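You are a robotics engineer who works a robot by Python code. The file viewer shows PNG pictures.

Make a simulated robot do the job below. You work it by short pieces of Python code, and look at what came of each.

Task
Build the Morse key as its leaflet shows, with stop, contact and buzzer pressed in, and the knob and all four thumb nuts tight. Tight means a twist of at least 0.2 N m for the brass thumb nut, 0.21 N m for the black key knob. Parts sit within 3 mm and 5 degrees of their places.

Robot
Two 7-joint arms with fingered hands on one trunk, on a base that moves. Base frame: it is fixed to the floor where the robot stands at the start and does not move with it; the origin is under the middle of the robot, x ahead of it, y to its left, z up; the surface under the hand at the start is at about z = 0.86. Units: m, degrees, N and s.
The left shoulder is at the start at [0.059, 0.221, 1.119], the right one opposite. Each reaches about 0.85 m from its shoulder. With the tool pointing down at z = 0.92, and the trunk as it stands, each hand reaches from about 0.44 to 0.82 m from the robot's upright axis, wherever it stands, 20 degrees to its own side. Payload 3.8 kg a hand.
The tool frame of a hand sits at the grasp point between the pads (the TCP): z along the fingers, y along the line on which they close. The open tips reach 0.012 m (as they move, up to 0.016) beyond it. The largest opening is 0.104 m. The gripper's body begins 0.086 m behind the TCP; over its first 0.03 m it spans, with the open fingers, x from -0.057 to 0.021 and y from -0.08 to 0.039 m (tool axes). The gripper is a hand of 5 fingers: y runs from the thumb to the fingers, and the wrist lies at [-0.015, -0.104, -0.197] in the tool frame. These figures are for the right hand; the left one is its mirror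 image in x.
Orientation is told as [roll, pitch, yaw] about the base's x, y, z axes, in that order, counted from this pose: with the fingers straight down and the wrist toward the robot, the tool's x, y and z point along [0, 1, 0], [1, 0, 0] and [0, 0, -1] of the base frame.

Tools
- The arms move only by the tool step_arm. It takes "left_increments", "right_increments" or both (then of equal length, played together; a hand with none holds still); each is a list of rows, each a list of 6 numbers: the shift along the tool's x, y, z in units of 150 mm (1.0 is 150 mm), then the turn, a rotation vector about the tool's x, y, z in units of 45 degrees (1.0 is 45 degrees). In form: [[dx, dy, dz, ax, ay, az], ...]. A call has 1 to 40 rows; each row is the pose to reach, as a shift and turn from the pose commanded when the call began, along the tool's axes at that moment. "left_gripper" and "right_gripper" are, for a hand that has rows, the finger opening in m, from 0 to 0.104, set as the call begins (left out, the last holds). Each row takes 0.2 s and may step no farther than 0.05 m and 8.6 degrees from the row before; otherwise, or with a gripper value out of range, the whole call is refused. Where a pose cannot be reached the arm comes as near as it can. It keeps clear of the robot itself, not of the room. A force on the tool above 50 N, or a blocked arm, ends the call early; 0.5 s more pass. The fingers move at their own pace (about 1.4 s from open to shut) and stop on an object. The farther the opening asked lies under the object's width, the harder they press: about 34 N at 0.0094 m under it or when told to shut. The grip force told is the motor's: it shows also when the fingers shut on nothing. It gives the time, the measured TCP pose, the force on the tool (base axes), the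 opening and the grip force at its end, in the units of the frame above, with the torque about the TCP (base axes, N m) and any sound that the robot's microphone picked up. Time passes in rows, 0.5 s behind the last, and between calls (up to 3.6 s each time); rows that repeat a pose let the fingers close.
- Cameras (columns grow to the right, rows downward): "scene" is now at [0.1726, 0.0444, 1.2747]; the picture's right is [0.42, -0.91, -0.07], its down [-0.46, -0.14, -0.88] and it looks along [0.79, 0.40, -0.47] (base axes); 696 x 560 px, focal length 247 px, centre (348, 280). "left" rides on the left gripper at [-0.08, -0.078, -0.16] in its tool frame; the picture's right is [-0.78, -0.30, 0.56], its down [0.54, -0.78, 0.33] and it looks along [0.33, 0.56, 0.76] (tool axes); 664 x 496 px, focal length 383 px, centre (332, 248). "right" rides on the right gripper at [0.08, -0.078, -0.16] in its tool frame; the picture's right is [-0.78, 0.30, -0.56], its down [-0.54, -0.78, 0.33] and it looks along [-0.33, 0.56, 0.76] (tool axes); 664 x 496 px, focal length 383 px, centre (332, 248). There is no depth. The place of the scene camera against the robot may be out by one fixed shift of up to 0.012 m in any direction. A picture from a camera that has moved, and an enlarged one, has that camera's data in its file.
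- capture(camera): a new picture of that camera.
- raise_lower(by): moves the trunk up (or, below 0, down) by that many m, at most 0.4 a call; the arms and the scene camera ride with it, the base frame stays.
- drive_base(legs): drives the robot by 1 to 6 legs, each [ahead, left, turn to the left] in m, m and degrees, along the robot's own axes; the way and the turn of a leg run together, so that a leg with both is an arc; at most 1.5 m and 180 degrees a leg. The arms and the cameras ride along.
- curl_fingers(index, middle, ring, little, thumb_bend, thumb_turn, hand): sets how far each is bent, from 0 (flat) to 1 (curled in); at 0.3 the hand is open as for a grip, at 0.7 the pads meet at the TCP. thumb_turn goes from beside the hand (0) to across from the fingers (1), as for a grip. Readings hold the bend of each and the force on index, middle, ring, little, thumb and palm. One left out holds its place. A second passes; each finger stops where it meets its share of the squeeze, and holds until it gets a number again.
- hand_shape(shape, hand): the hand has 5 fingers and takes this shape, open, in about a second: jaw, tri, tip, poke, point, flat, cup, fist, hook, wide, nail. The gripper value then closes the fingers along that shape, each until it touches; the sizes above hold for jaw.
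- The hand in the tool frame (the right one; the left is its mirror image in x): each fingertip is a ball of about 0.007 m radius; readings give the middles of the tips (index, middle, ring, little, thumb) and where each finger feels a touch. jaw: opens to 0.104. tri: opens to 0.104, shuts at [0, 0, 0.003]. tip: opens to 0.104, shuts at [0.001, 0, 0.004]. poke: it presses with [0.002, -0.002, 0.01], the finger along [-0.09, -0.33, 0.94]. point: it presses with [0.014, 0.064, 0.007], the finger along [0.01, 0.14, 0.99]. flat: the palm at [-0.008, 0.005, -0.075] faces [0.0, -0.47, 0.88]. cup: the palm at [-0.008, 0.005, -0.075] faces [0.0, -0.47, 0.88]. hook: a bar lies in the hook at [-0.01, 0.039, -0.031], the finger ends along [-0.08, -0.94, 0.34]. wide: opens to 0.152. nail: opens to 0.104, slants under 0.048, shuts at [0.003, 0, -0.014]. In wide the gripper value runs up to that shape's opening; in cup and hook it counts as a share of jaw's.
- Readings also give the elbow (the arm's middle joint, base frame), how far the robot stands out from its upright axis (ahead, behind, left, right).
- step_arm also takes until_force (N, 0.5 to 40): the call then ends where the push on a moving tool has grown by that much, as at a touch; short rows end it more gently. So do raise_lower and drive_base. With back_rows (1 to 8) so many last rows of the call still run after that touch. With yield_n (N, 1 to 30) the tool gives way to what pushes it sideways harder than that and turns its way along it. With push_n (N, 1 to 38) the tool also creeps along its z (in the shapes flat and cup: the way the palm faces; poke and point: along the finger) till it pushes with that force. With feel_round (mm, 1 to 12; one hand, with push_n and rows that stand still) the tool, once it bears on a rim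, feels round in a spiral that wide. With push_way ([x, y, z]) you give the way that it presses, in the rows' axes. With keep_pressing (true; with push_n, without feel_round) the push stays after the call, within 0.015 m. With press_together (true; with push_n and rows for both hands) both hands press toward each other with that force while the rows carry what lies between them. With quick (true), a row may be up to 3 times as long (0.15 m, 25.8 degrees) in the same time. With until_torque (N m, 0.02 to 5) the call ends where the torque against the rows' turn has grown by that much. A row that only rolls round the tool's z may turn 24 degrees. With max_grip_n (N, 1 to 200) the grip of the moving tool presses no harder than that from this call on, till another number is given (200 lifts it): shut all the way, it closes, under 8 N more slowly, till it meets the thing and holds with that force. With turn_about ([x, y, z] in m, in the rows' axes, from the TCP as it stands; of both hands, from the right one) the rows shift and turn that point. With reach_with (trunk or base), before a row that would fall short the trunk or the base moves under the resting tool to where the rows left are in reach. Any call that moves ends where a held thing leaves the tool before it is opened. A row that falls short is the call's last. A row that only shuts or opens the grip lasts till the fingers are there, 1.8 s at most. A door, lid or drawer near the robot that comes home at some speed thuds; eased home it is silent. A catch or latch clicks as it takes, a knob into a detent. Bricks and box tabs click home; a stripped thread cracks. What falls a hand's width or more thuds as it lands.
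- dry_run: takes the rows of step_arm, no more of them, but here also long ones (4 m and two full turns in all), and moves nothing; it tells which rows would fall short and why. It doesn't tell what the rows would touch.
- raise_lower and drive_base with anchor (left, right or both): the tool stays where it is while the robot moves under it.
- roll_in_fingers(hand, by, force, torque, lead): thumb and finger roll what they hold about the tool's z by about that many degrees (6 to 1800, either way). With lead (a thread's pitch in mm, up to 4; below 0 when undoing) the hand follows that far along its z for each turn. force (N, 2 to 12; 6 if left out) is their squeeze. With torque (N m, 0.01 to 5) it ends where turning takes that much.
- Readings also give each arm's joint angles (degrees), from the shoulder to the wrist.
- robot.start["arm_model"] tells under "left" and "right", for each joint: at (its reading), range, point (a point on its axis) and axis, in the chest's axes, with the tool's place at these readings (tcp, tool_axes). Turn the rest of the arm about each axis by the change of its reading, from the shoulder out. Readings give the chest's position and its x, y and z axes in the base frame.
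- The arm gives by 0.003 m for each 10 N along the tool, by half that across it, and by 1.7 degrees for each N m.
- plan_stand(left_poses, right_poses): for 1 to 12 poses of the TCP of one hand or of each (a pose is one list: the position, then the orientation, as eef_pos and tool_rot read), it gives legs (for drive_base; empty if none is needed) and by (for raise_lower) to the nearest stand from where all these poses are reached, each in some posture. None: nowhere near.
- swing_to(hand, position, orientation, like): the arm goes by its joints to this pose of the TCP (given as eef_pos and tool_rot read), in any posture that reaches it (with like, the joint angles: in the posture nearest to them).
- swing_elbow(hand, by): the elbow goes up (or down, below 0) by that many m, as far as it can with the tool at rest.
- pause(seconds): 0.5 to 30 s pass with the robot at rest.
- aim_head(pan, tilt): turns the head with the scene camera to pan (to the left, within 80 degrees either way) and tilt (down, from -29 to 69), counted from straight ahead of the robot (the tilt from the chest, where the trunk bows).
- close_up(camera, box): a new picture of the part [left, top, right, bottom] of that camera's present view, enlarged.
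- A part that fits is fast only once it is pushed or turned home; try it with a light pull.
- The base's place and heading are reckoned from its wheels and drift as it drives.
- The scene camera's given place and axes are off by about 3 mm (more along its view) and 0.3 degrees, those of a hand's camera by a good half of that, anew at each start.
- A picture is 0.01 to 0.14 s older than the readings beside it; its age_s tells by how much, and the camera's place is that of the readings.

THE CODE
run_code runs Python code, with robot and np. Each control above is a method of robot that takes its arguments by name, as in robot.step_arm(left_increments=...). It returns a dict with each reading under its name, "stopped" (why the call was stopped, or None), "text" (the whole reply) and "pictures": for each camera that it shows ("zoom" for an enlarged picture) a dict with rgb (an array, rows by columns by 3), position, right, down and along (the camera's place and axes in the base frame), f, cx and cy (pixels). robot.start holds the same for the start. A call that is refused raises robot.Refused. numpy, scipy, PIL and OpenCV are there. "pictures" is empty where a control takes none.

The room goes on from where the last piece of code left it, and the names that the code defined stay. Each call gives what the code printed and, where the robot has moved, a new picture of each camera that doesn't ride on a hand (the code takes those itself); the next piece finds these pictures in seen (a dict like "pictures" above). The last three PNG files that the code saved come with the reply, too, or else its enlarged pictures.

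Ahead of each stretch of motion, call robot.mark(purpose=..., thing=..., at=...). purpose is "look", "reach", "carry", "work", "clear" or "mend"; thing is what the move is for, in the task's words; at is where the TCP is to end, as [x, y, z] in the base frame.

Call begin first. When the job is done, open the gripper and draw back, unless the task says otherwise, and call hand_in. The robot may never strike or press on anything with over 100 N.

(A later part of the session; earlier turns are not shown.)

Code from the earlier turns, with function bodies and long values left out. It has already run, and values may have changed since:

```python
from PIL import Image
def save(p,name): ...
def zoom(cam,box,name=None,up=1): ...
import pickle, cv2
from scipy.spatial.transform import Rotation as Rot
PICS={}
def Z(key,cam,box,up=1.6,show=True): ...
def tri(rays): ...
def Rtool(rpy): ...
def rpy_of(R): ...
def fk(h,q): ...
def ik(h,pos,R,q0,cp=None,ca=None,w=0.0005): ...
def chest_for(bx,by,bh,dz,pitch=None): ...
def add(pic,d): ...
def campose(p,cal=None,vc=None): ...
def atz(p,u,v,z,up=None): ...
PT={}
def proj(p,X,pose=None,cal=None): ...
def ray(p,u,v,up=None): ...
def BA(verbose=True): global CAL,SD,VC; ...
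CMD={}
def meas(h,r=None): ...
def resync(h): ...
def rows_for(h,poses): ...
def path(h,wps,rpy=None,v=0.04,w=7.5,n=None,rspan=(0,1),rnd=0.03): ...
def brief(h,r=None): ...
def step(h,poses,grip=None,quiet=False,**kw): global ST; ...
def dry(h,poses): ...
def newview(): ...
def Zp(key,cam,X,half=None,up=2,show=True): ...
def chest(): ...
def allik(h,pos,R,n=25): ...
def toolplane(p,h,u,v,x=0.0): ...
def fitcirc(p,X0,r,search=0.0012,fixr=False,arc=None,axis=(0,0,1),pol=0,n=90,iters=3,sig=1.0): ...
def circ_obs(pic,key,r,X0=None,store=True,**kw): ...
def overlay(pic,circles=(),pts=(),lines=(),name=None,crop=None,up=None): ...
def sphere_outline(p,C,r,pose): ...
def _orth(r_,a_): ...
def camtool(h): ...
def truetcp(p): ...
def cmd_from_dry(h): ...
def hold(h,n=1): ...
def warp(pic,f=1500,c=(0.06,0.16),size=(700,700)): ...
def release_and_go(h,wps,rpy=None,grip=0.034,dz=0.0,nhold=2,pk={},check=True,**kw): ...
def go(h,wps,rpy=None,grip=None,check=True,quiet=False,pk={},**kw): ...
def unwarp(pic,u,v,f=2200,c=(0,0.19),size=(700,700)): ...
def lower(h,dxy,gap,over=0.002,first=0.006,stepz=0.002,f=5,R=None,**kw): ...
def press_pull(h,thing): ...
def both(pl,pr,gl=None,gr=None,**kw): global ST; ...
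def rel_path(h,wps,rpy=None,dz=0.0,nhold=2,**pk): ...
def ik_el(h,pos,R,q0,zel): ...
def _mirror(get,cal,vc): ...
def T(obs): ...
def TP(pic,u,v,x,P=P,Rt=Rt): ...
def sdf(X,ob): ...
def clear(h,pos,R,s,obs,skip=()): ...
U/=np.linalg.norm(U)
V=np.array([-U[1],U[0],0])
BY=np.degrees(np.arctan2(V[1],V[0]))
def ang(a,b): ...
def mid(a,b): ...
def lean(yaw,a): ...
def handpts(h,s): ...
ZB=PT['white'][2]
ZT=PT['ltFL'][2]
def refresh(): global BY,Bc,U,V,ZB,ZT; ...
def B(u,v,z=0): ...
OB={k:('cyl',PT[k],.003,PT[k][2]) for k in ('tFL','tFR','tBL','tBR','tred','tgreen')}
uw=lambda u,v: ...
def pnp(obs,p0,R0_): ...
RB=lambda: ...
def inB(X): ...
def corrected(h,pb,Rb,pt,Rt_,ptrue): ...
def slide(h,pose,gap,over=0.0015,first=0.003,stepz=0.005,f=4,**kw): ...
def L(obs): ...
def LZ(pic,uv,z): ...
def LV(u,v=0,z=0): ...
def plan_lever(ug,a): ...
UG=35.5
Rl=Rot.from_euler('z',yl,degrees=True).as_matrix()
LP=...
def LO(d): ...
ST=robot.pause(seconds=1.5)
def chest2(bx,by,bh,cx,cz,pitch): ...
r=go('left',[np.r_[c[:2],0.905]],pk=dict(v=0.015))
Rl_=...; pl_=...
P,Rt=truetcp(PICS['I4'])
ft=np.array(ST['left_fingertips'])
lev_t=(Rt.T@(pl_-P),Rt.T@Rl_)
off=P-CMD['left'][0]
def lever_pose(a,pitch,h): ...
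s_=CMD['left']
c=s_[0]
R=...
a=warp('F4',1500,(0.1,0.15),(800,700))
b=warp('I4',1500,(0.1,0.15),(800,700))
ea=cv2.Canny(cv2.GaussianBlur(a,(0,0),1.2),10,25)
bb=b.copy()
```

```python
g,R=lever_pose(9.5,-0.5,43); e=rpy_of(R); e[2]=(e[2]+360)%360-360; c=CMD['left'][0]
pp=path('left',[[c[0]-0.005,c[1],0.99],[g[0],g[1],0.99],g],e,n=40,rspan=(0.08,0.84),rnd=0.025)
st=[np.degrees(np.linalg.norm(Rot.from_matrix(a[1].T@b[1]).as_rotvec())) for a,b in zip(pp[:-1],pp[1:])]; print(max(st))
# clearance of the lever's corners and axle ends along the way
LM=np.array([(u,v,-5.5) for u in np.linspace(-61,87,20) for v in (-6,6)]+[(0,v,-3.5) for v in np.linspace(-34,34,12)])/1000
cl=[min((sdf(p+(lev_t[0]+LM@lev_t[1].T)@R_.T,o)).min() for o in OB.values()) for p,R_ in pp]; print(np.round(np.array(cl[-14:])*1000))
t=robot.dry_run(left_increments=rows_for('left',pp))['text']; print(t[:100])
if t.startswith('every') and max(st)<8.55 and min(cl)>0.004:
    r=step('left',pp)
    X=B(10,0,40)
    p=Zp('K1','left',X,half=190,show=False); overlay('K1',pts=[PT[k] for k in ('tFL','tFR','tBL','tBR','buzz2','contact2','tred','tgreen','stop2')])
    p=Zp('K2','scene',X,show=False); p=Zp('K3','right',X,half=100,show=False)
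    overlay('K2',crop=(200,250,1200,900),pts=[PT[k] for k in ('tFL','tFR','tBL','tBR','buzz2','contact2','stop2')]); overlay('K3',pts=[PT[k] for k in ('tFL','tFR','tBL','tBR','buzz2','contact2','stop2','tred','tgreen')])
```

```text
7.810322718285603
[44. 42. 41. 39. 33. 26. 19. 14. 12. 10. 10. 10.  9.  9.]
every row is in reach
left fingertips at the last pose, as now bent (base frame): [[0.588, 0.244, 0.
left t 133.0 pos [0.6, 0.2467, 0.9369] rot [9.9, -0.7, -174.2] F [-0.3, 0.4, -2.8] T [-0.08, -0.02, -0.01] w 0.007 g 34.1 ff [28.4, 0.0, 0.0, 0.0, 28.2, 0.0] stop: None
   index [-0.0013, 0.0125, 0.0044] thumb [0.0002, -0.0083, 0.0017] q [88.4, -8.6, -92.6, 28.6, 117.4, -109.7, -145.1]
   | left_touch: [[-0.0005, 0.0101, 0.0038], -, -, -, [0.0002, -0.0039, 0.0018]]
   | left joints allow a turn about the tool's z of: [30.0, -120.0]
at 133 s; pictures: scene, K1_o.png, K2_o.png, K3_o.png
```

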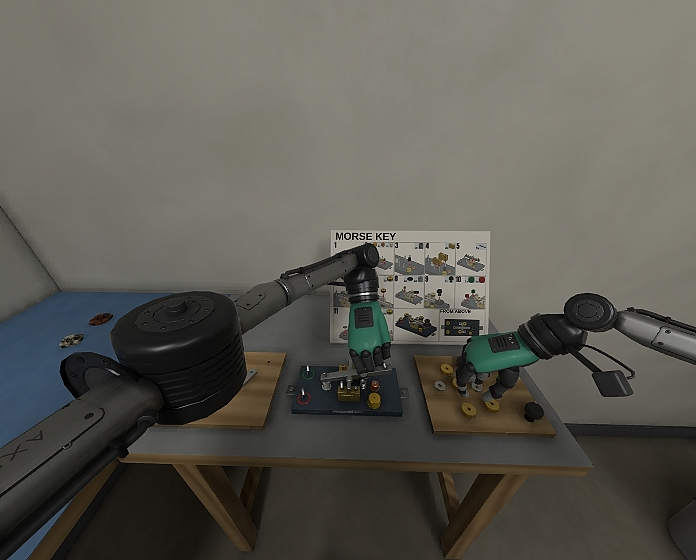

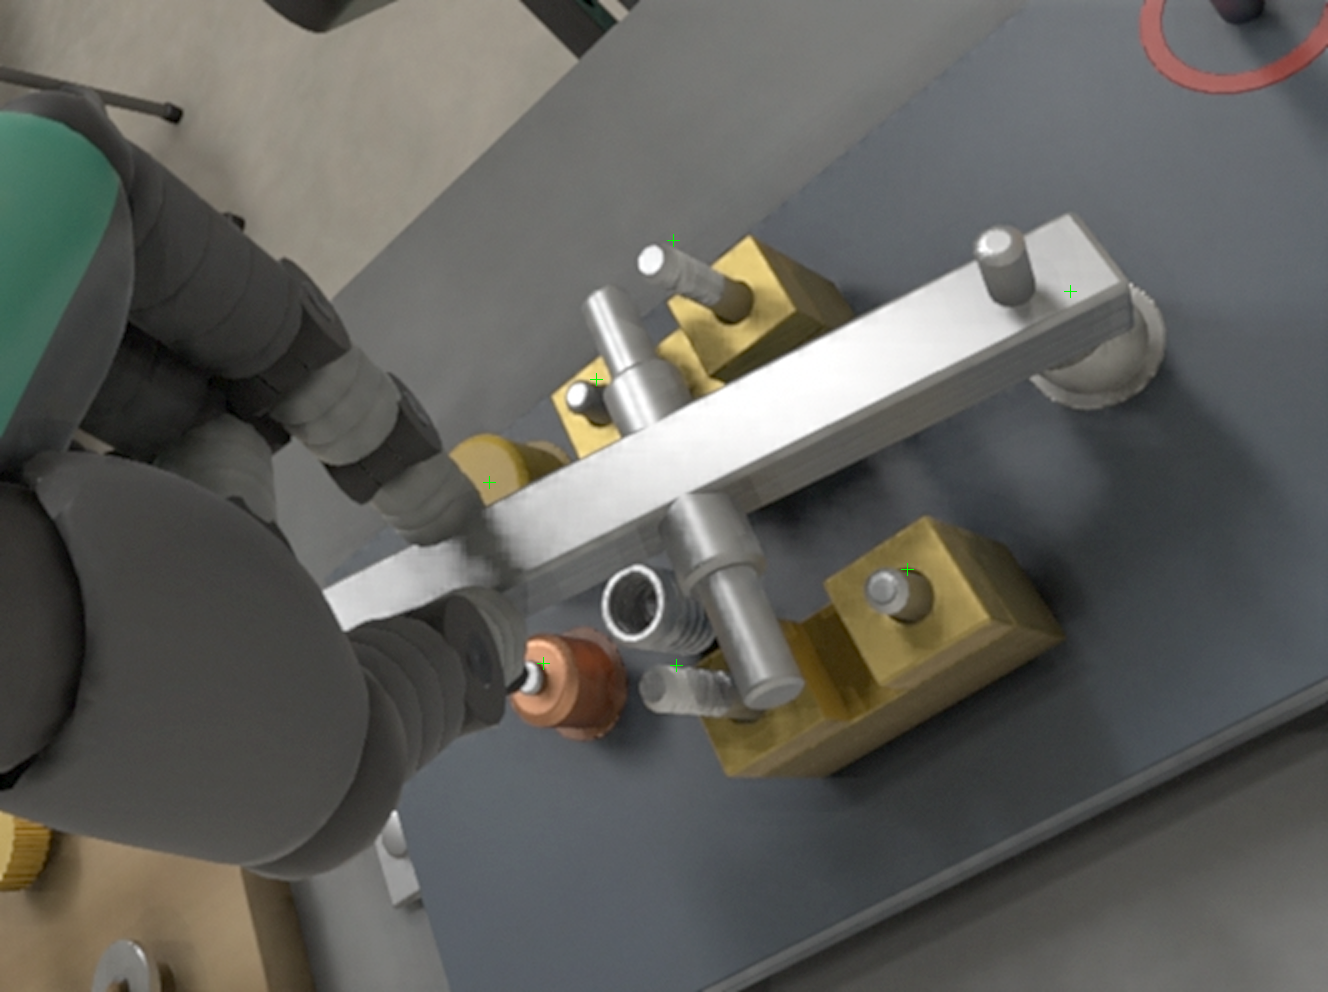

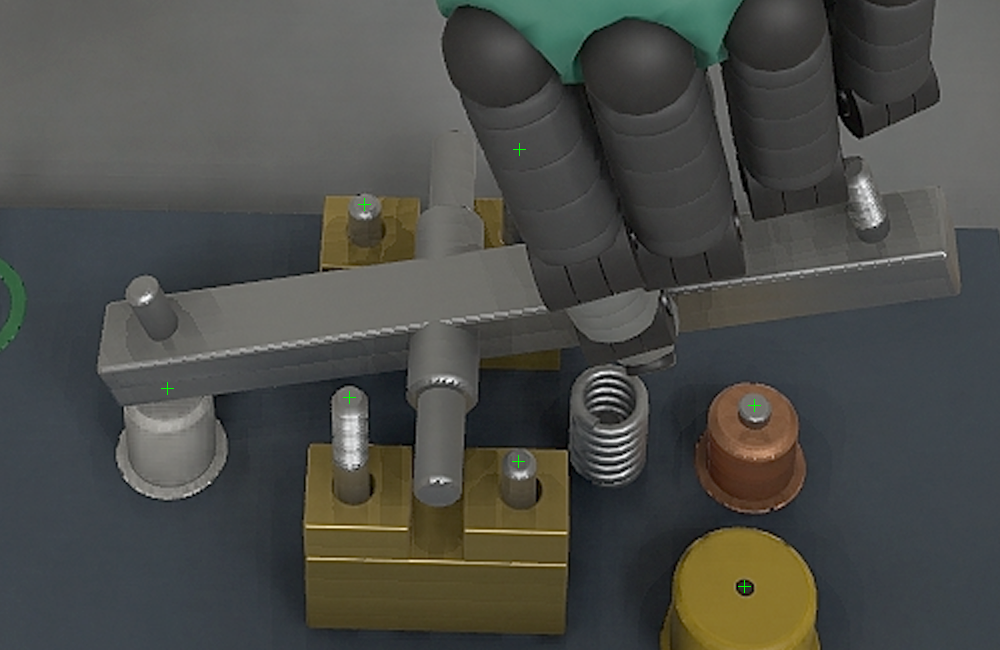

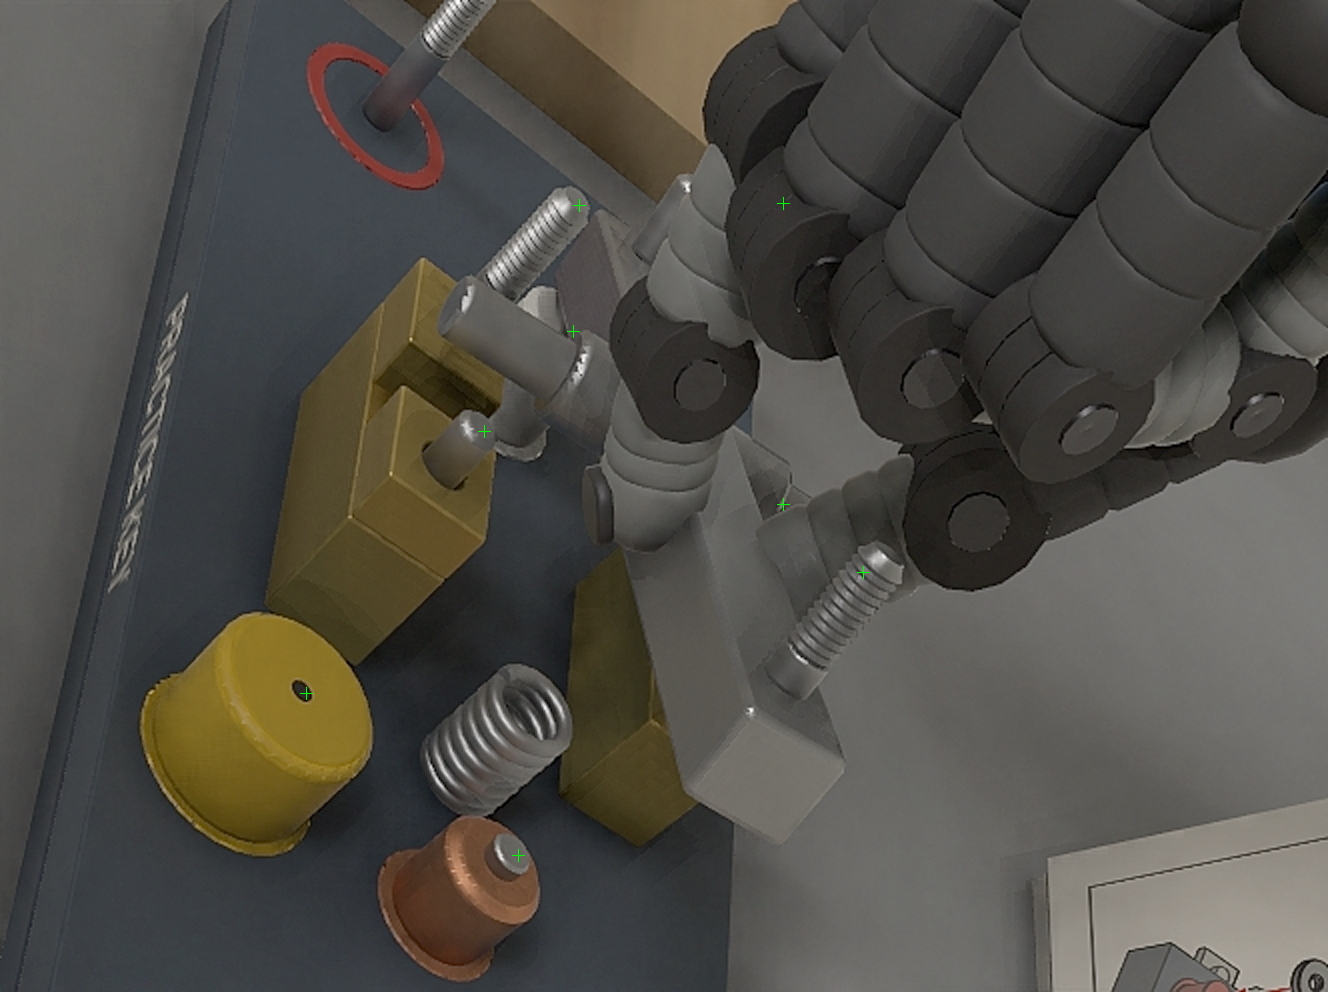

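```python
add('K1',{'tFL':(651,260),'tFR':(578,397),'tBL':(881,589),'tBR':(653,689)}); add('K2',{'tFL':(549,647),'tFR':(719,711),'tBL':(565,455),'contact2':(955,656),'buzz2':(945,837)})
add('K3',{'tFL':(573,201),'tFR':(478,426),'buzz2':(301,691),'contact2':(513,851),'red':(375,115)}); circ_obs('K3','red',.0135)
BA(); refresh()
pl_,Rl_=pnp({'K1':LO({'P':(996,241),'sft':(1128,285),'sbt':(1073,214),'af':(776,692)}),
 'K2':LO({'P':(343,538),'T':(1055,415),'sbt':(299,622),'sft':(307,553),'lbt':(1146,503),'lft':(1139,436),'lbb':(1160,543),'ab':(638,740)}),
 'K3':LO({'T':(885,559),'lbt':(750,711),'lft':(843,766),'lbb':(686,790),'lfb':(779,843),'ab':(456,307)})},B(0,0,43),RB())
print(inB(pl_),np.degrees(Rot.from_matrix(RB().T@Rl_).as_rotvec()))
for k in ('af','ab','sfb','sbb'): print(k,inB(pl_+Rl_@np.array(LP[k])/1000))
P,Rt=truetcp(PICS['K1']); ft=np.array(ST['left_fingertips']); print(P,CMD['left'][0])
for i in (0,4): print(Rl_.T@(P+Rt@ft[i]-pl_)*1000,inB(P+Rt@ft[i]))
# slots and inner faces of the blocks as they sit
for pic,uv in (('K2',(610,778)),('K2',(665,779)),('K2',(505,775)),('K2',(768,782)),('K2',(509,694)),('K2',(768,699)),('K2',(522,515)),('K2',(525,446)),('K2',(620,448)),('K2',(674,449)),('K1',(826,583)),('K1',(886,687)),('K1',(927,518)),('K1',(750,236))): print(inB(atz(PICS[pic],*uv,ZB+0.028))[:2],end=' ')
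```

```text
K3 red r 13.41 q 0.44 moved [ 0.37 -0.13] [376.6 117. ]
chi2 358.0 n 1162 par 498
scene [0.5 0.1 3.4] [-0.02  0.16  0.05] sd [1.7 2.6 2.2] intr [0.0008 0.0017] [0.0021 0.0015]
left [-0.1 -0.7 -0.2] [ 0.1  -0.11  0.17] sd [0.8 0.5 1. ] intr [-0.0007 -0.0025] [0.0026 0.0019]
right [-1.8 -0.1  1.4] [ 0.15 -0.04  0.03] sd [0.8 0.5 1.1] intr [-0.002  -0.0002] [0.0022 0.0018]
shift [ 4.3 -2.4 -3. ] ep0 [ 0.0026  0.0035 -0.0014]
big: [('f3', 'leafBL', 0.52), ('l_board', 'leafBL', 0.5), ('l_lt', 'stop', 0.59), ('l_lt', 'ltBR', 0.63), ('m3', 'cBL', 0.8), ('s_board', 'tBR', 0.5)]
res mm [0.42 0.47 0.24 0.63 0.22 0.43 0.83 0.3  0.77 0.8  1.03 0.38 0.25 0.07 0.08 0.11 0.19 0.49]
[ 1.41 -0.53 41.14] [  4.9568 -16.8659  -1.9406]
af [ 2.11 33.13 44.19]
ab [  0.72 -34.18  38.1 ]
sfb [-55.61   8.9   18.86]
sbb [-55.87  -3.44  17.74]
[0.5991 0.2457 0.9367] [0.6008 0.2464 0.9351]
[ 35.0607 -11.3011   4.0196] [ 33.54 -13.71  54.06]
[36.2836  9.6869  4.4521] [35.02  7.09 56.72]
[ -3.95 -33.79] [  5.15 -33.74] [-21.35 -33.68] [ 22.16 -33.86] [-21.59 -18.46] [ 22.41 -18.32] [-21.41  18.23] [-21.71  33.63] [-4.12 33.62] [ 5.86 33.64] [-5.05 18.77] [-5.37 34.67] [-21.82  18.81] [-21.59 -33.33]
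at 133 s; pictures: none, as the robot has not moved
```

```python
pose=corrected('left',pl_,np.eye(3),B(0.4,0.0,inB(pl_)[2]),Rot.from_euler('z',1.2,degrees=True).as_matrix(),P)
th0=np.radians(16.9); hp0=41.14+35.7*np.sin(th0)+4.2*np.cos(th0); up0=35.7*np.cos(th0)-4.2*np.sin(th0)
ths=np.radians(np.linspace(0,16.9,60)); HP_=16+5.5/np.cos(ths)+55*np.tan(ths)+35.7*np.sin(ths)+4.2*np.cos(ths); UP_=35.7*np.cos(ths)-4.2*np.sin(ths)
pp=[(pose[0]-[0,0,0.0005],pose[1])]
for hp in np.linspace(hp0-2.5,27.5,11):
    pp.append((pose[0]+U*(np.interp(hp,HP_,UP_)-up0)/1000+[0,0,(hp-hp0)/1000],pose[1]))
print(hp0,pp[-1][0],rpy_of(pose[1]))
t=robot.dry_run(left_increments=rows_for('left',pp))['text']; print(t[:100])
if t.startswith('every'):
    r=step('left',pp,until_force=6.5)
    if r['stopped']: CMD['left']=(CMD['left'][0],pose[1]); CMD['left']=(cmd_from_dry('left'),pose[1]); print(CMD['left'][0])
    X=B(10,0,25)
    p=Zp('L1','left',X,half=170,show=False); overlay('L1')
    p=Zp('L2','scene',X,show=False); p=Zp('L3','right',X,half=80,show=False)
    overlay('L2',crop=(200,250,1200,900)); overlay('L3')
```

```text
55.53668536449956 [0.6022 0.2449 0.9071] [   9.5      -0.5    -173.0956]
every row is in reach
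left fingertips at the last pose, as now bent (base frame): [[0.589, 0.244, 0.
left t 135.8 pos [0.6017, 0.2445, 0.9099] rot [9.3, -0.8, -173.3] F [-0.3, -1.0, -0.1] T [0.02, 0.07, 0.03] w 0.0075 g 34.7 ff [28.6, 0.0, 0.0, 0.1, 28.7, 0.0] stop: None
   index [-0.0013, 0.0126, 0.0035] thumb [0.0001, -0.01, 0.0021] q [85.6, -14.0, -93.3, 18.2, 114.9, -109.5, -149.7]
   | left_touch: [[-0.001, 0.0095, 0.0043], -, -, -, [-0.0002, -0.005, 0.0015]]
   | left joints allow a turn about the tool's z of: [20.0, -110.0]
at 136 s; pictures: scene, L1_o.png, L2_o.png, L3_o.png
```

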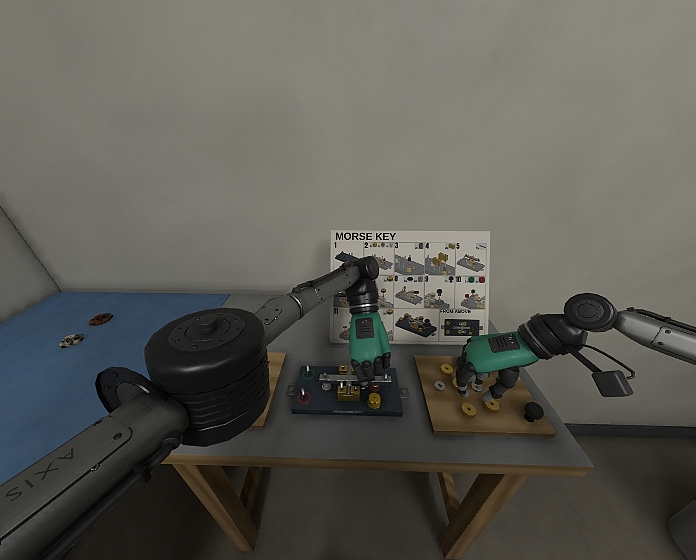

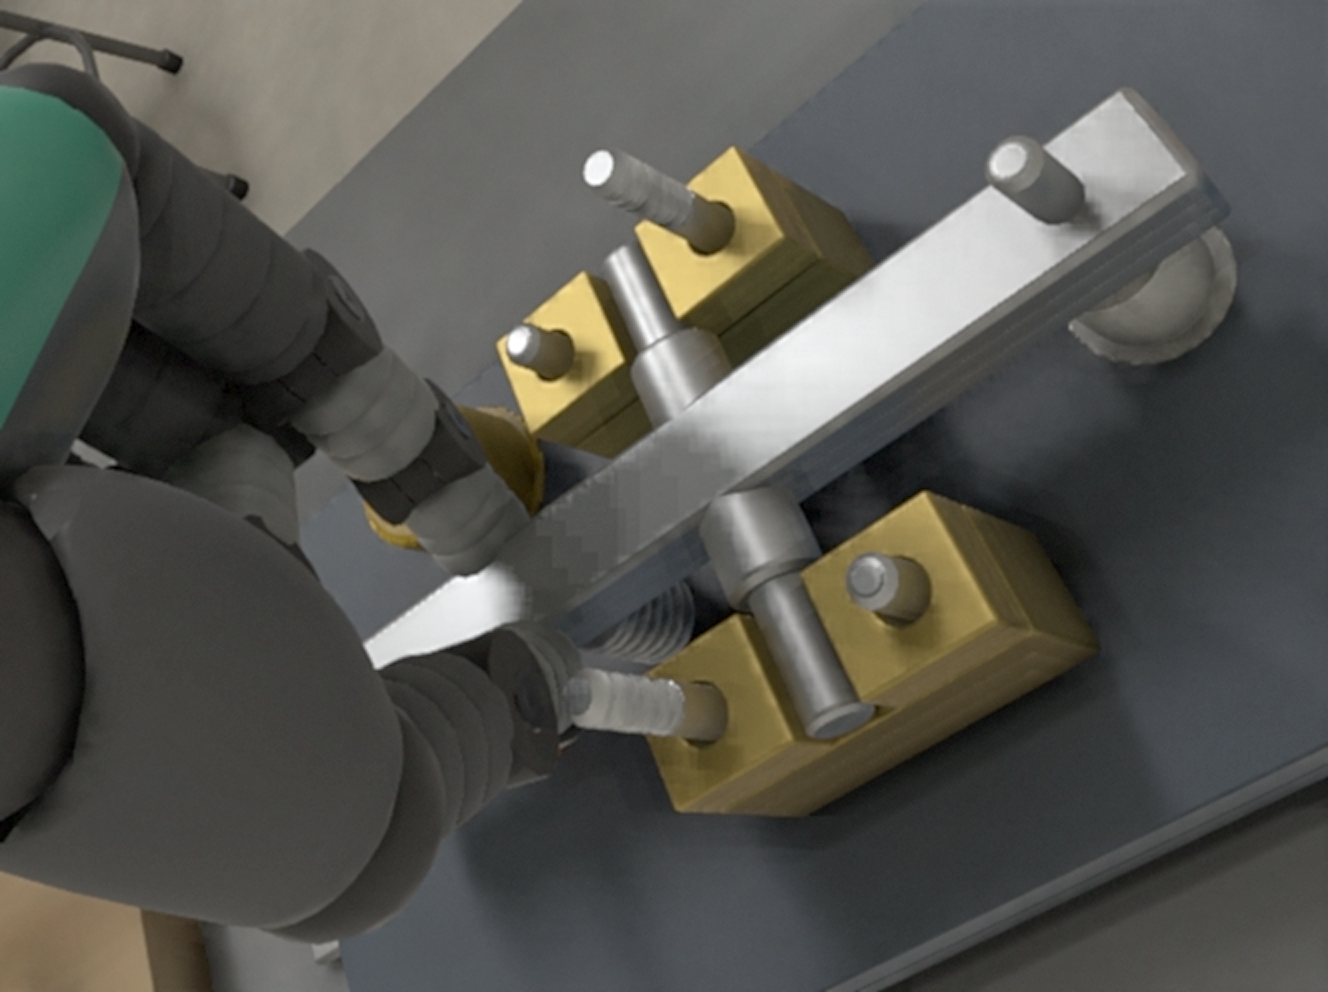

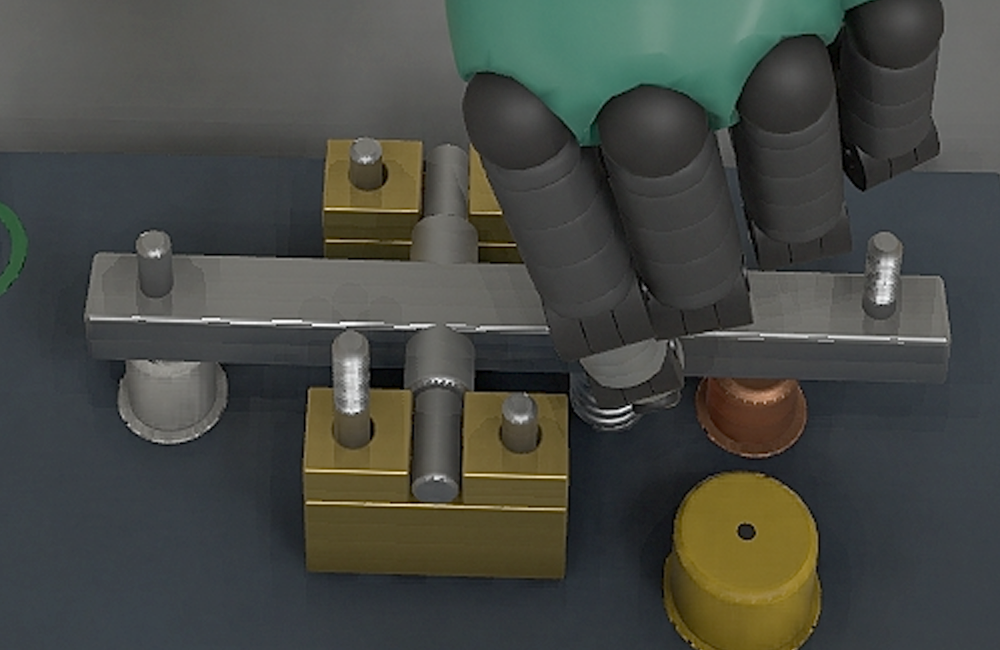

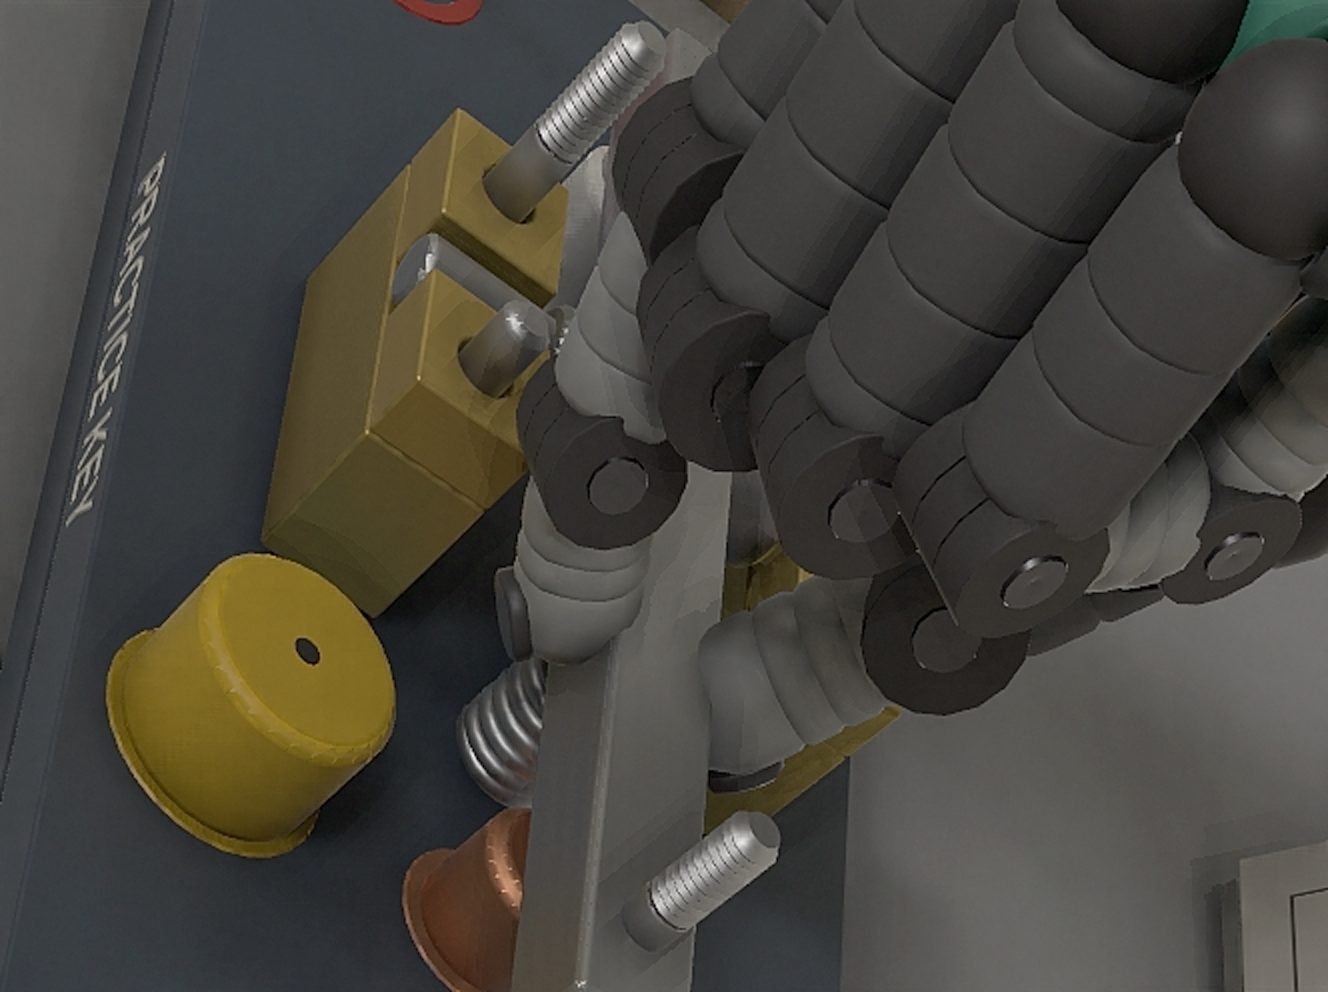

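```python
robot.mark(purpose="clear",thing="lever",at=[0.602,0.245,0.96])
c=CMD['left'][0].copy()
r=step('left',hold('left'),grip=0.019,quiet=True); print(r['t'],r['left_width'],r['left_wrist_force'],r['left_finger forces'],[l for l in r['text'].split('\n') if 'heard' in l])
c1=mid('cap1a','cap1b'); y1=ang('cap1a','cap1b')
robot.mark(purpose="reach",thing="bearing cap",at=[float(c1[0]),float(c1[1]),0.885])
R1=Rtool([0,0,y1])@Rot.from_euler('x',-1.0,degrees=True).as_matrix()
r=go('left',[[c[0],c[1],0.98],[c1[0],c1[1],0.98],[c1[0],c1[1],0.91]],rpy_of(R1),pk=dict(rspan=(0.1,0.9),rnd=0.025,n=37))
p=Zp('M2','scene',B(10,0,25),show=False); overlay('M2',crop=(200,250,1200,900))
p=Zp('M3','right',B(10,0,25),half=90,show=False); overlay('M3')
p=Zp('M1','left',c1,half=170,show=False); overlay('M1',pts=[PT[k] for k in ('cap1a','cap1b','weight','cap2a','cap2b','rcol','ltBR','holeC','wpeg')])
```

```text
137.1 0.0202 [-0.2, 0.4, -0.1] [0.0, 0.0, 0.0, 0.0, 0.1, 0.0] []
left t 144.9 pos [0.5843, 0.5075, 0.909] rot [0.1, -1.1, -19.7] F [-0.4, -0.2, 0.2] T [0.0, 0.0, -0.02] w 0.0191 g 0.0 ff [0.0, 0.1, 0.0, 0.0, 0.1, 0.0] stop: None
   index [0.0, 0.0171, 0.0037] thumb [0.0002, -0.018, 0.0027] q [100.3, 67.2, -112.0, 110.5, 70.2, -37.0, 24.6]
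   | left joints allow a turn about the tool's z of: [170.0, -150.0]
at 145 s; pictures: scene, M2_o.png, M3_o.png, M1_o.png
```

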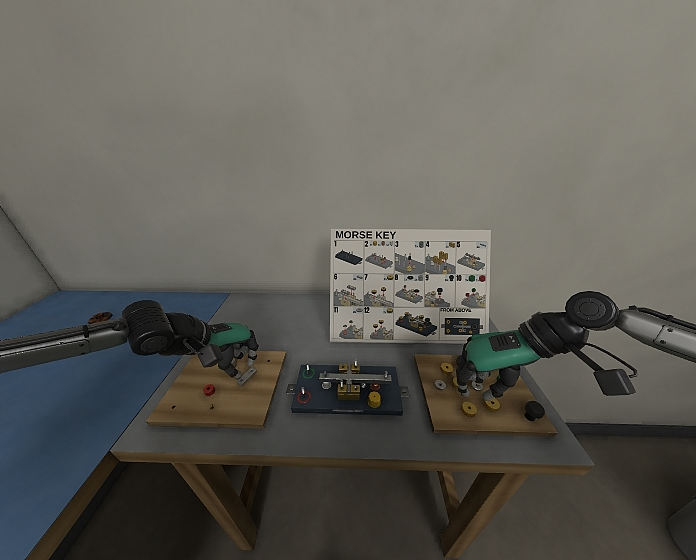

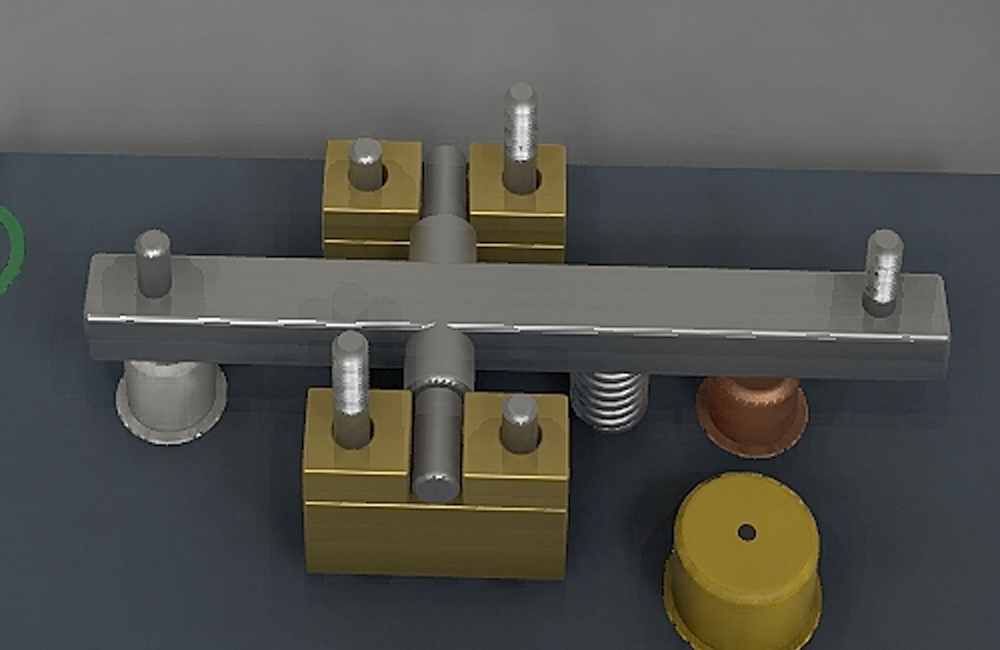

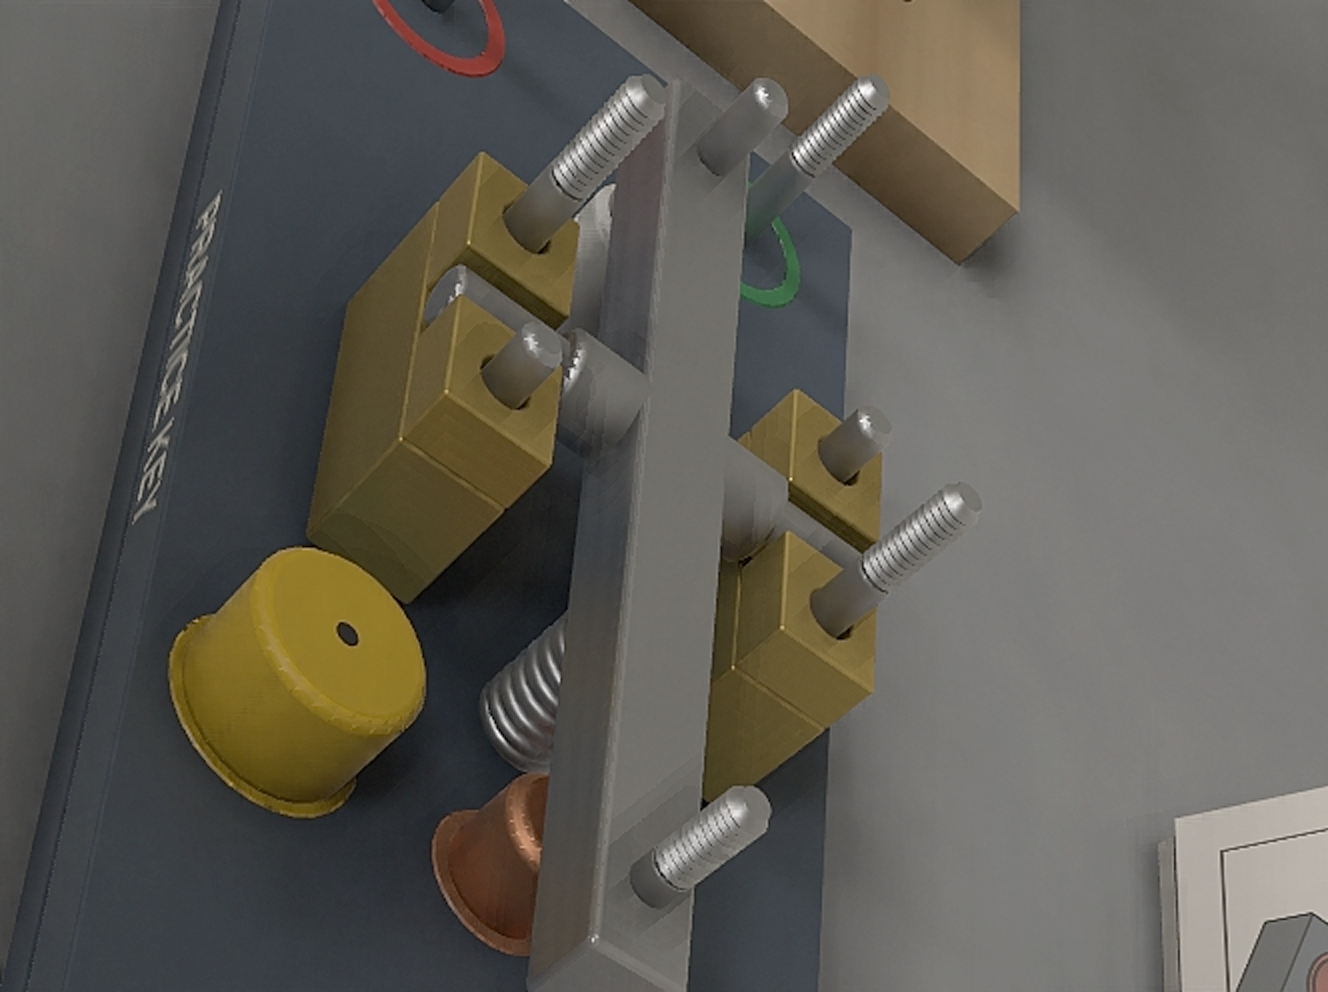

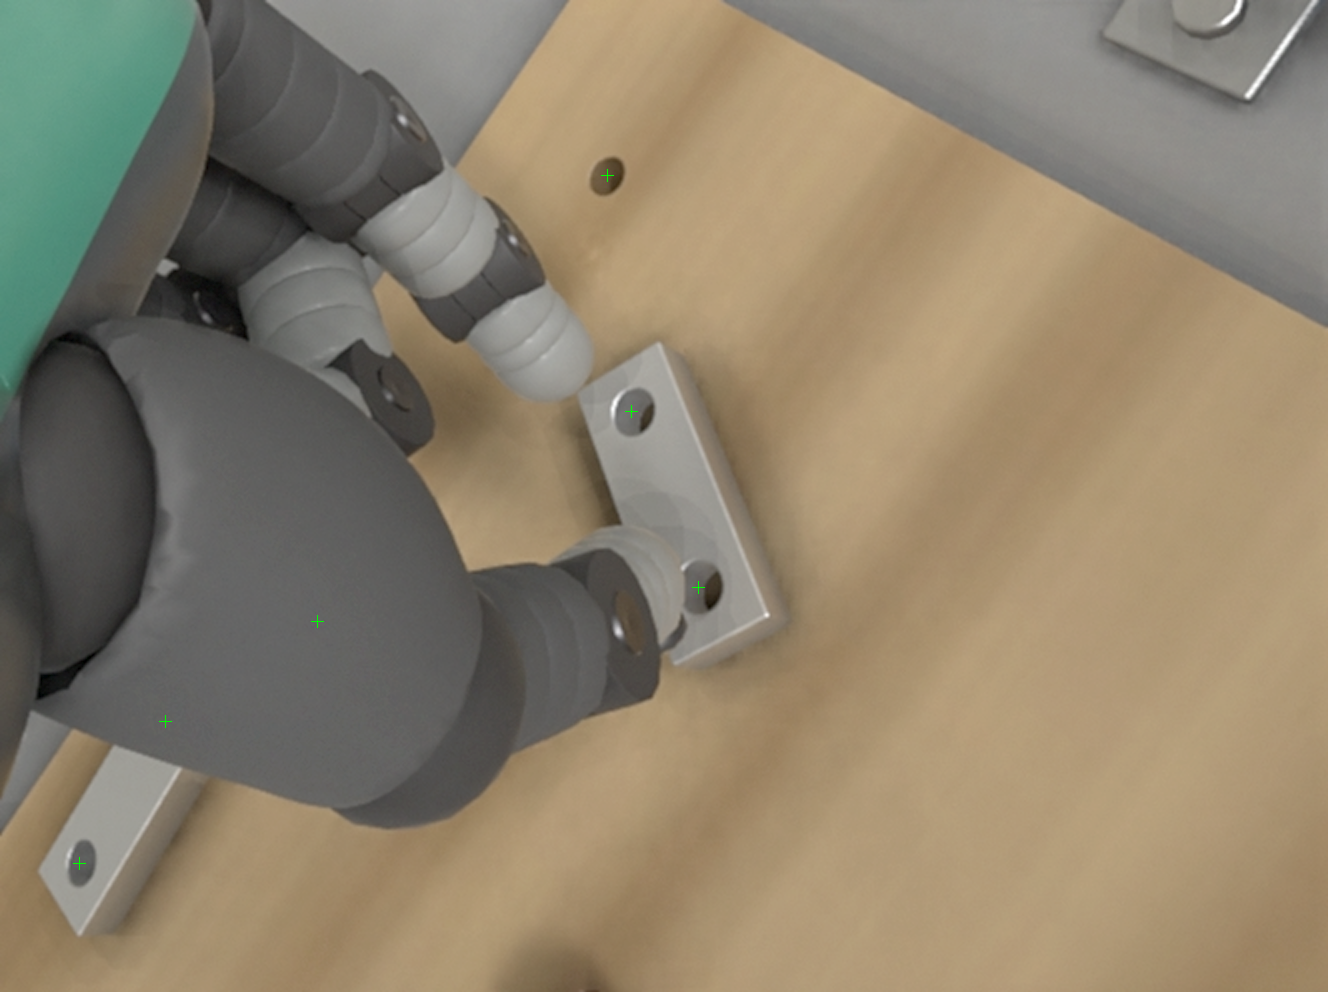

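```python
add('M1',{'cap1b':(632,411),'cap1a':(699,587),'holeC':(607,176),'cap2a':(81,863)})
add('M3',{'tFL':(652,92),'tFR':(545,341),'tBL':(875,424),'tBR':(968,499),'buzz2':(347,633),'tgreen':(876,89),'cBL':(851,230),'ltBR':(1018,210),'lP':(774,96),'lT':(756,803)})
add('M2',{'tFL':(550,592),'tFR':(719,655),'tBL':(566,399),'tBR':(721,341),'buzz2':(946,783),'lP':(352,489),'lT':(1085,489)})
BA(False); refresh(); print(inB(PT['lP']),inB(PT['lT']))
c1=mid('cap1a','cap1b'); y1=ang('cap1a','cap1b')
P,Rt=truetcp(PICS['M1']); off=P-CMD['left'][0]; print(c1,c1[2]-ZT,y1,'off',off,rpy_of(Rt))
Rb=Rot.from_euler('z',y1,degrees=True).as_matrix()
for uv in ((660,343),(579,393),(769,616),(675,664)): print(np.round(Rb.T@(atz(PICS['M1'],*uv,c1[2])-c1)*1000,1),end=' ')
R1=Rtool([0,0,y1+rpy_of(CMD['left'][1])[2]-rpy_of(Rt)[2]])@Rot.from_euler('x',-1.0,degrees=True).as_matrix()
tgt=np.r_[c1[:2],ZT+0.0062]-R1@np.array([0.0003,-0.0007,0.0035])-off; print(tgt)
robot.mark(purpose="reach",thing="bearing cap",at=[float(x) for x in tgt])
z0=CMD['left'][0][2]
zz=[z0-0.001,z0-0.003,z0-0.006]+list(np.linspace(z0-0.010,tgt[2]+0.004,4))+[tgt[2]+0.002,tgt[2]]
r=step('left',[(np.r_[tgt[:2],z],R1) for z in zz],grip=0.053,until_force=4)
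if r['stopped']: CMD['left']=(CMD['left'][0],R1); CMD['left']=(cmd_from_dry('left'),R1); print(CMD['left'][0])
p=Zp('N1','left',c1,half=120,show=False); overlay('N1',up=1.5)
```

```text
[-49.63   0.6   40.96] [76.2  -0.05 46.08]
[0.5846 0.5075 0.8826] 0.008289956630429418 -19.720872289783472 off [ 0.0005 -0.0002  0.    ] [  0.0227  -1.1885 -19.7145]
[21.3 -8.1  0. ] [21.3  7.2  0. ] [-22.  -8.   0.] [-21.8   7.3   0. ] [0.5846 0.5072 0.884 ]
left t 147.6 pos [0.5845, 0.5072, 0.8867] rot [0.1, -1.0, -19.7] F [-0.8, 0.3, 1.4] T [0.02, 0.04, -0.01] w 0.0531 g 0.1 ff [0.0, 0.0, 0.1, 0.0, 1.1, 0.1] stop: stopped in row 9 (left hand): the force on the tool changed by as much as was asked; the commanded pose now lies on the row's line, as far along as the tool got
   index [0.0, 0.0338, 0.0043] thumb [-0.0001, -0.0352, 0.0028] q [97.3, 65.9, -112.4, 108.9, 67.3, -34.6, 26.2]
   | left_touch: [-, -, -, -, [-0.0044, -0.0385, 0.012]]
   | left joints allow a turn about the tool's z of: [170.0, -160.0]
   | stopped in row 9 (left hand): the force on the tool changed by as much as was asked; the commanded pose now lies on the row's line, as far along as the tool got
[0.5846 0.5071 0.8862]
at 148 s; pictures: scene, N1_o.png
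```

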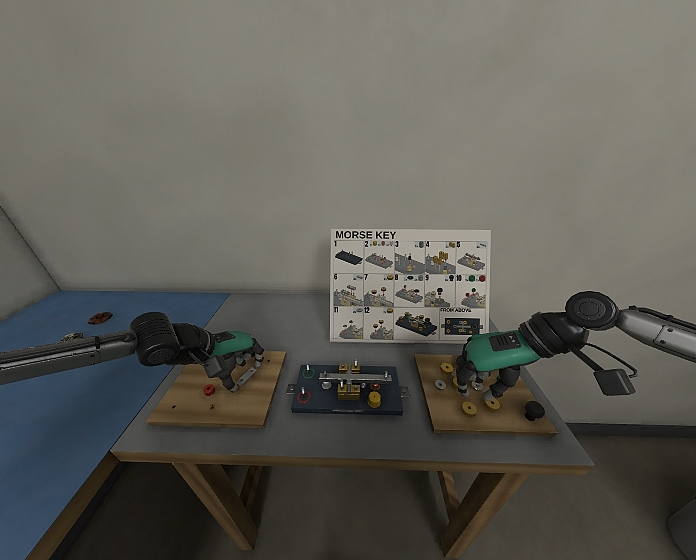

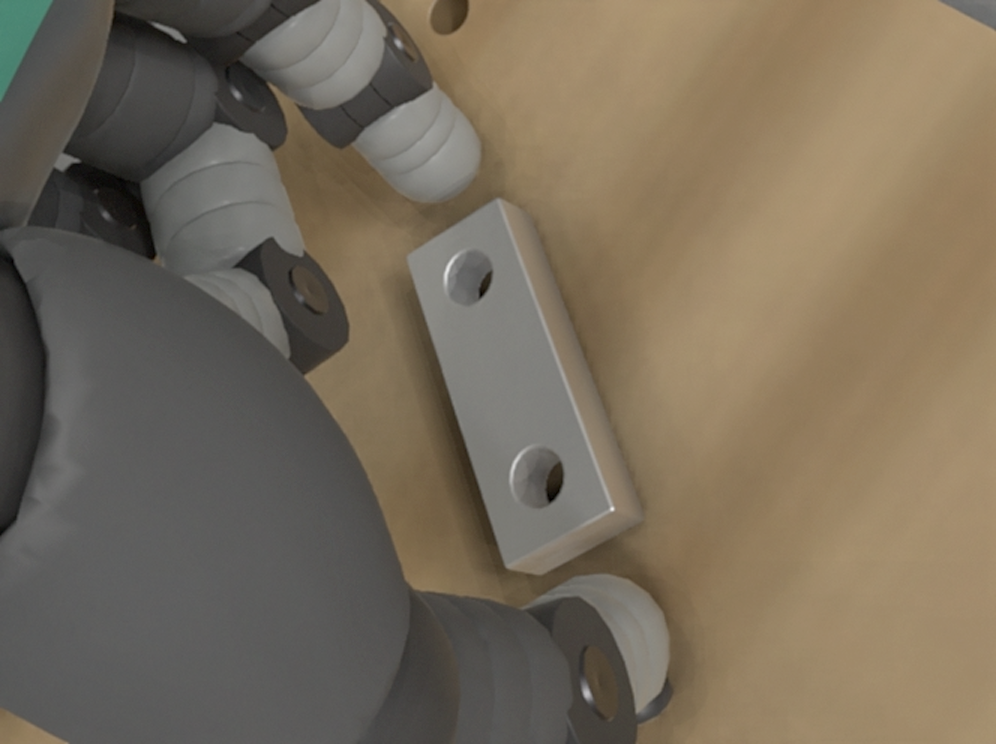

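```python
import inspect
print(CMD['left'], rpy_of(CMD['left'][1]))
print({k:np.round(v,4).tolist() for k,v in PT.items()})
```

```text
(array([0.5846, 0.5071, 0.8862]), array([[ 0.338 ,  0.941 ,  0.0164],
       [ 0.9412, -0.3379, -0.0059],
       [ 0.    ,  0.0175, -0.9998]])) [  0.      -1.     -19.7534]
{'white': [0.5902, 0.3276, 0.8782], 'copper': [0.6029, 0.2244, 0.8782], 'yellow': [0.5676, 0.2241, 0.8782], 'green': [0.6136, 0.3748, 0.8782], 'red': [0.5561, 0.3677, 0.8782], 'cFL': [0.5299, 0.3863, 0.8781], 'cFR': [0.5568, 0.1667, 0.8781], 'cBL': [0.6347, 0.3991, 0.878], 'cBR': [0.6615, 0.1793, 0.8781], 'cFRb': [0.557, 0.1666, 0.8605], 'cFLb': [0.5303, 0.3865, 0.8605], 'tFL': [0.5686, 0.2907, 0.9287], 'tFR': [0.5721, 0.263, 0.9132], 'tBL': [0.6202, 0.2969, 0.9132], 'tBR': [0.6235, 0.2692, 0.9288], 'tpeg': [0.5999, 0.2502, 0.8877], 'tgreen': [0.6137, 0.3748, 0.9077], 'tred': [0.5561, 0.3677, 0.9077], 'contact': [0.6367, 0.4811, 0.8899], 'stop': [0.4993, 0.6204, 0.8906], 'spring': [0.511, 0.5603, 0.8907], 'blk1a': [0.5322, 0.5061, 0.9024], 'blk1b': [0.5278, 0.4785, 0.9024], 'cap1a': [0.5714, 0.5122, 0.8826], 'cap1b': [0.5978, 0.5028, 0.8826], 'ltFR': [0.4924, 0.4287, 0.8743], 'ltBR': [0.6707, 0.4503, 0.8743], 'ltFRb': [0.4928, 0.4288, 0.8604], 'levT': [0.7398, 0.5208, 0.8886], 'levP': [0.7221, 0.396, 0.8837], 'nutA': [0.6683, 0.0652, 0.8881], 'nutB': [0.6323, 0.0465, 0.888], 'nutC': [0.575, 0.041, 0.888], 'nutD': [0.593, -0.0071, 0.888], 'wash1': [0.6227, 0.0869, 0.8845], 'wash2': [0.6322, 0.0094, 0.8845], 'disc': [0.6889, 0.0142, 0.8869], 'buzz': [0.703, -0.0595, 0.8904], 'gcol': [0.661, -0.0516, 0.8863], 'rtBR': [0.7369, -0.0904, 0.8743], 'ltBL': [0.6437, 0.6732, 0.8743], 'blk2a': [0.5572, 0.614, 0.9024], 'blk2b': [0.5825, 0.6256, 0.9024], 'cap2a': [0.6222, 0.6264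, 0.8826], 'cap2b': [0.6277, 0.599, 0.8826], 'weight': [0.6084, 0.5582, 0.8942], 'rcol': [0.5403, 0.5685, 0.8862], 'rtFL': [0.5314, 0.1109, 0.8743], 'knob': [0.5819, -0.0741, 0.9079], 'rtBL': [0.7093, 0.1322, 0.8743], 'leafBL': [0.7297, 0.3509, 0.866], 'buzz2': [0.5676, 0.2242, 0.8944], 'ltFL': [0.4654, 0.6506, 0.8743], 'contact2': [0.6029, 0.2244, 0.8941], 'holeS': [0.4993, 0.6204, 0.8743], 'holeC': [0.6367, 0.4811, 0.8743], 'wpeg': [0.5088, 0.5431, 0.8813], 'stop2': [0.5901, 0.3276, 0.8952], 'levC': [0.7144, 0.3855, 0.8717], 'ltBRb': [0.6707, 0.4504, 0.8605], 'lP': [0.5906, 0.3293, 0.9192], 'lT': [0.6054, 0.2043, 0.9243]}
at 148 s; pictures: none, as the robot has not moved
```

```python
print(list(PICS.keys())[-10:])
brief('left')
```

```text
['K1', 'K2', 'K3', 'L1', 'L2', 'L3', 'M2', 'M3', 'M1', 'N1']
left t 147.6 pos [0.5845, 0.5072, 0.8867] rot [0.1, -1.0, -19.7] F [-0.8, 0.3, 1.4] T [0.02, 0.04, -0.01] w 0.0531 g 0.1 ff [0.0, 0.0, 0.1, 0.0, 1.1, 0.1] stop: stopped in row 9 (left hand): the force on the tool changed by as much as was asked; the commanded pose now lies on the row's line, as far along as the tool got
   index [0.0, 0.0338, 0.0043] thumb [-0.0001, -0.0352, 0.0028] q [97.3, 65.9, -112.4, 108.9, 67.3, -34.6, 26.2]
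   | left_touch: [-, -, -, -, [-0.0044, -0.0385, 0.012]]
   | left joints allow a turn about the tool's z of: [170.0, -160.0]
   | stopped in row 9 (left hand): the force on the tool changed by as much as was asked; the commanded pose now lies on the row's line, as far along as the tool got
at 148 s; pictures: none, as the robot has not moved
```

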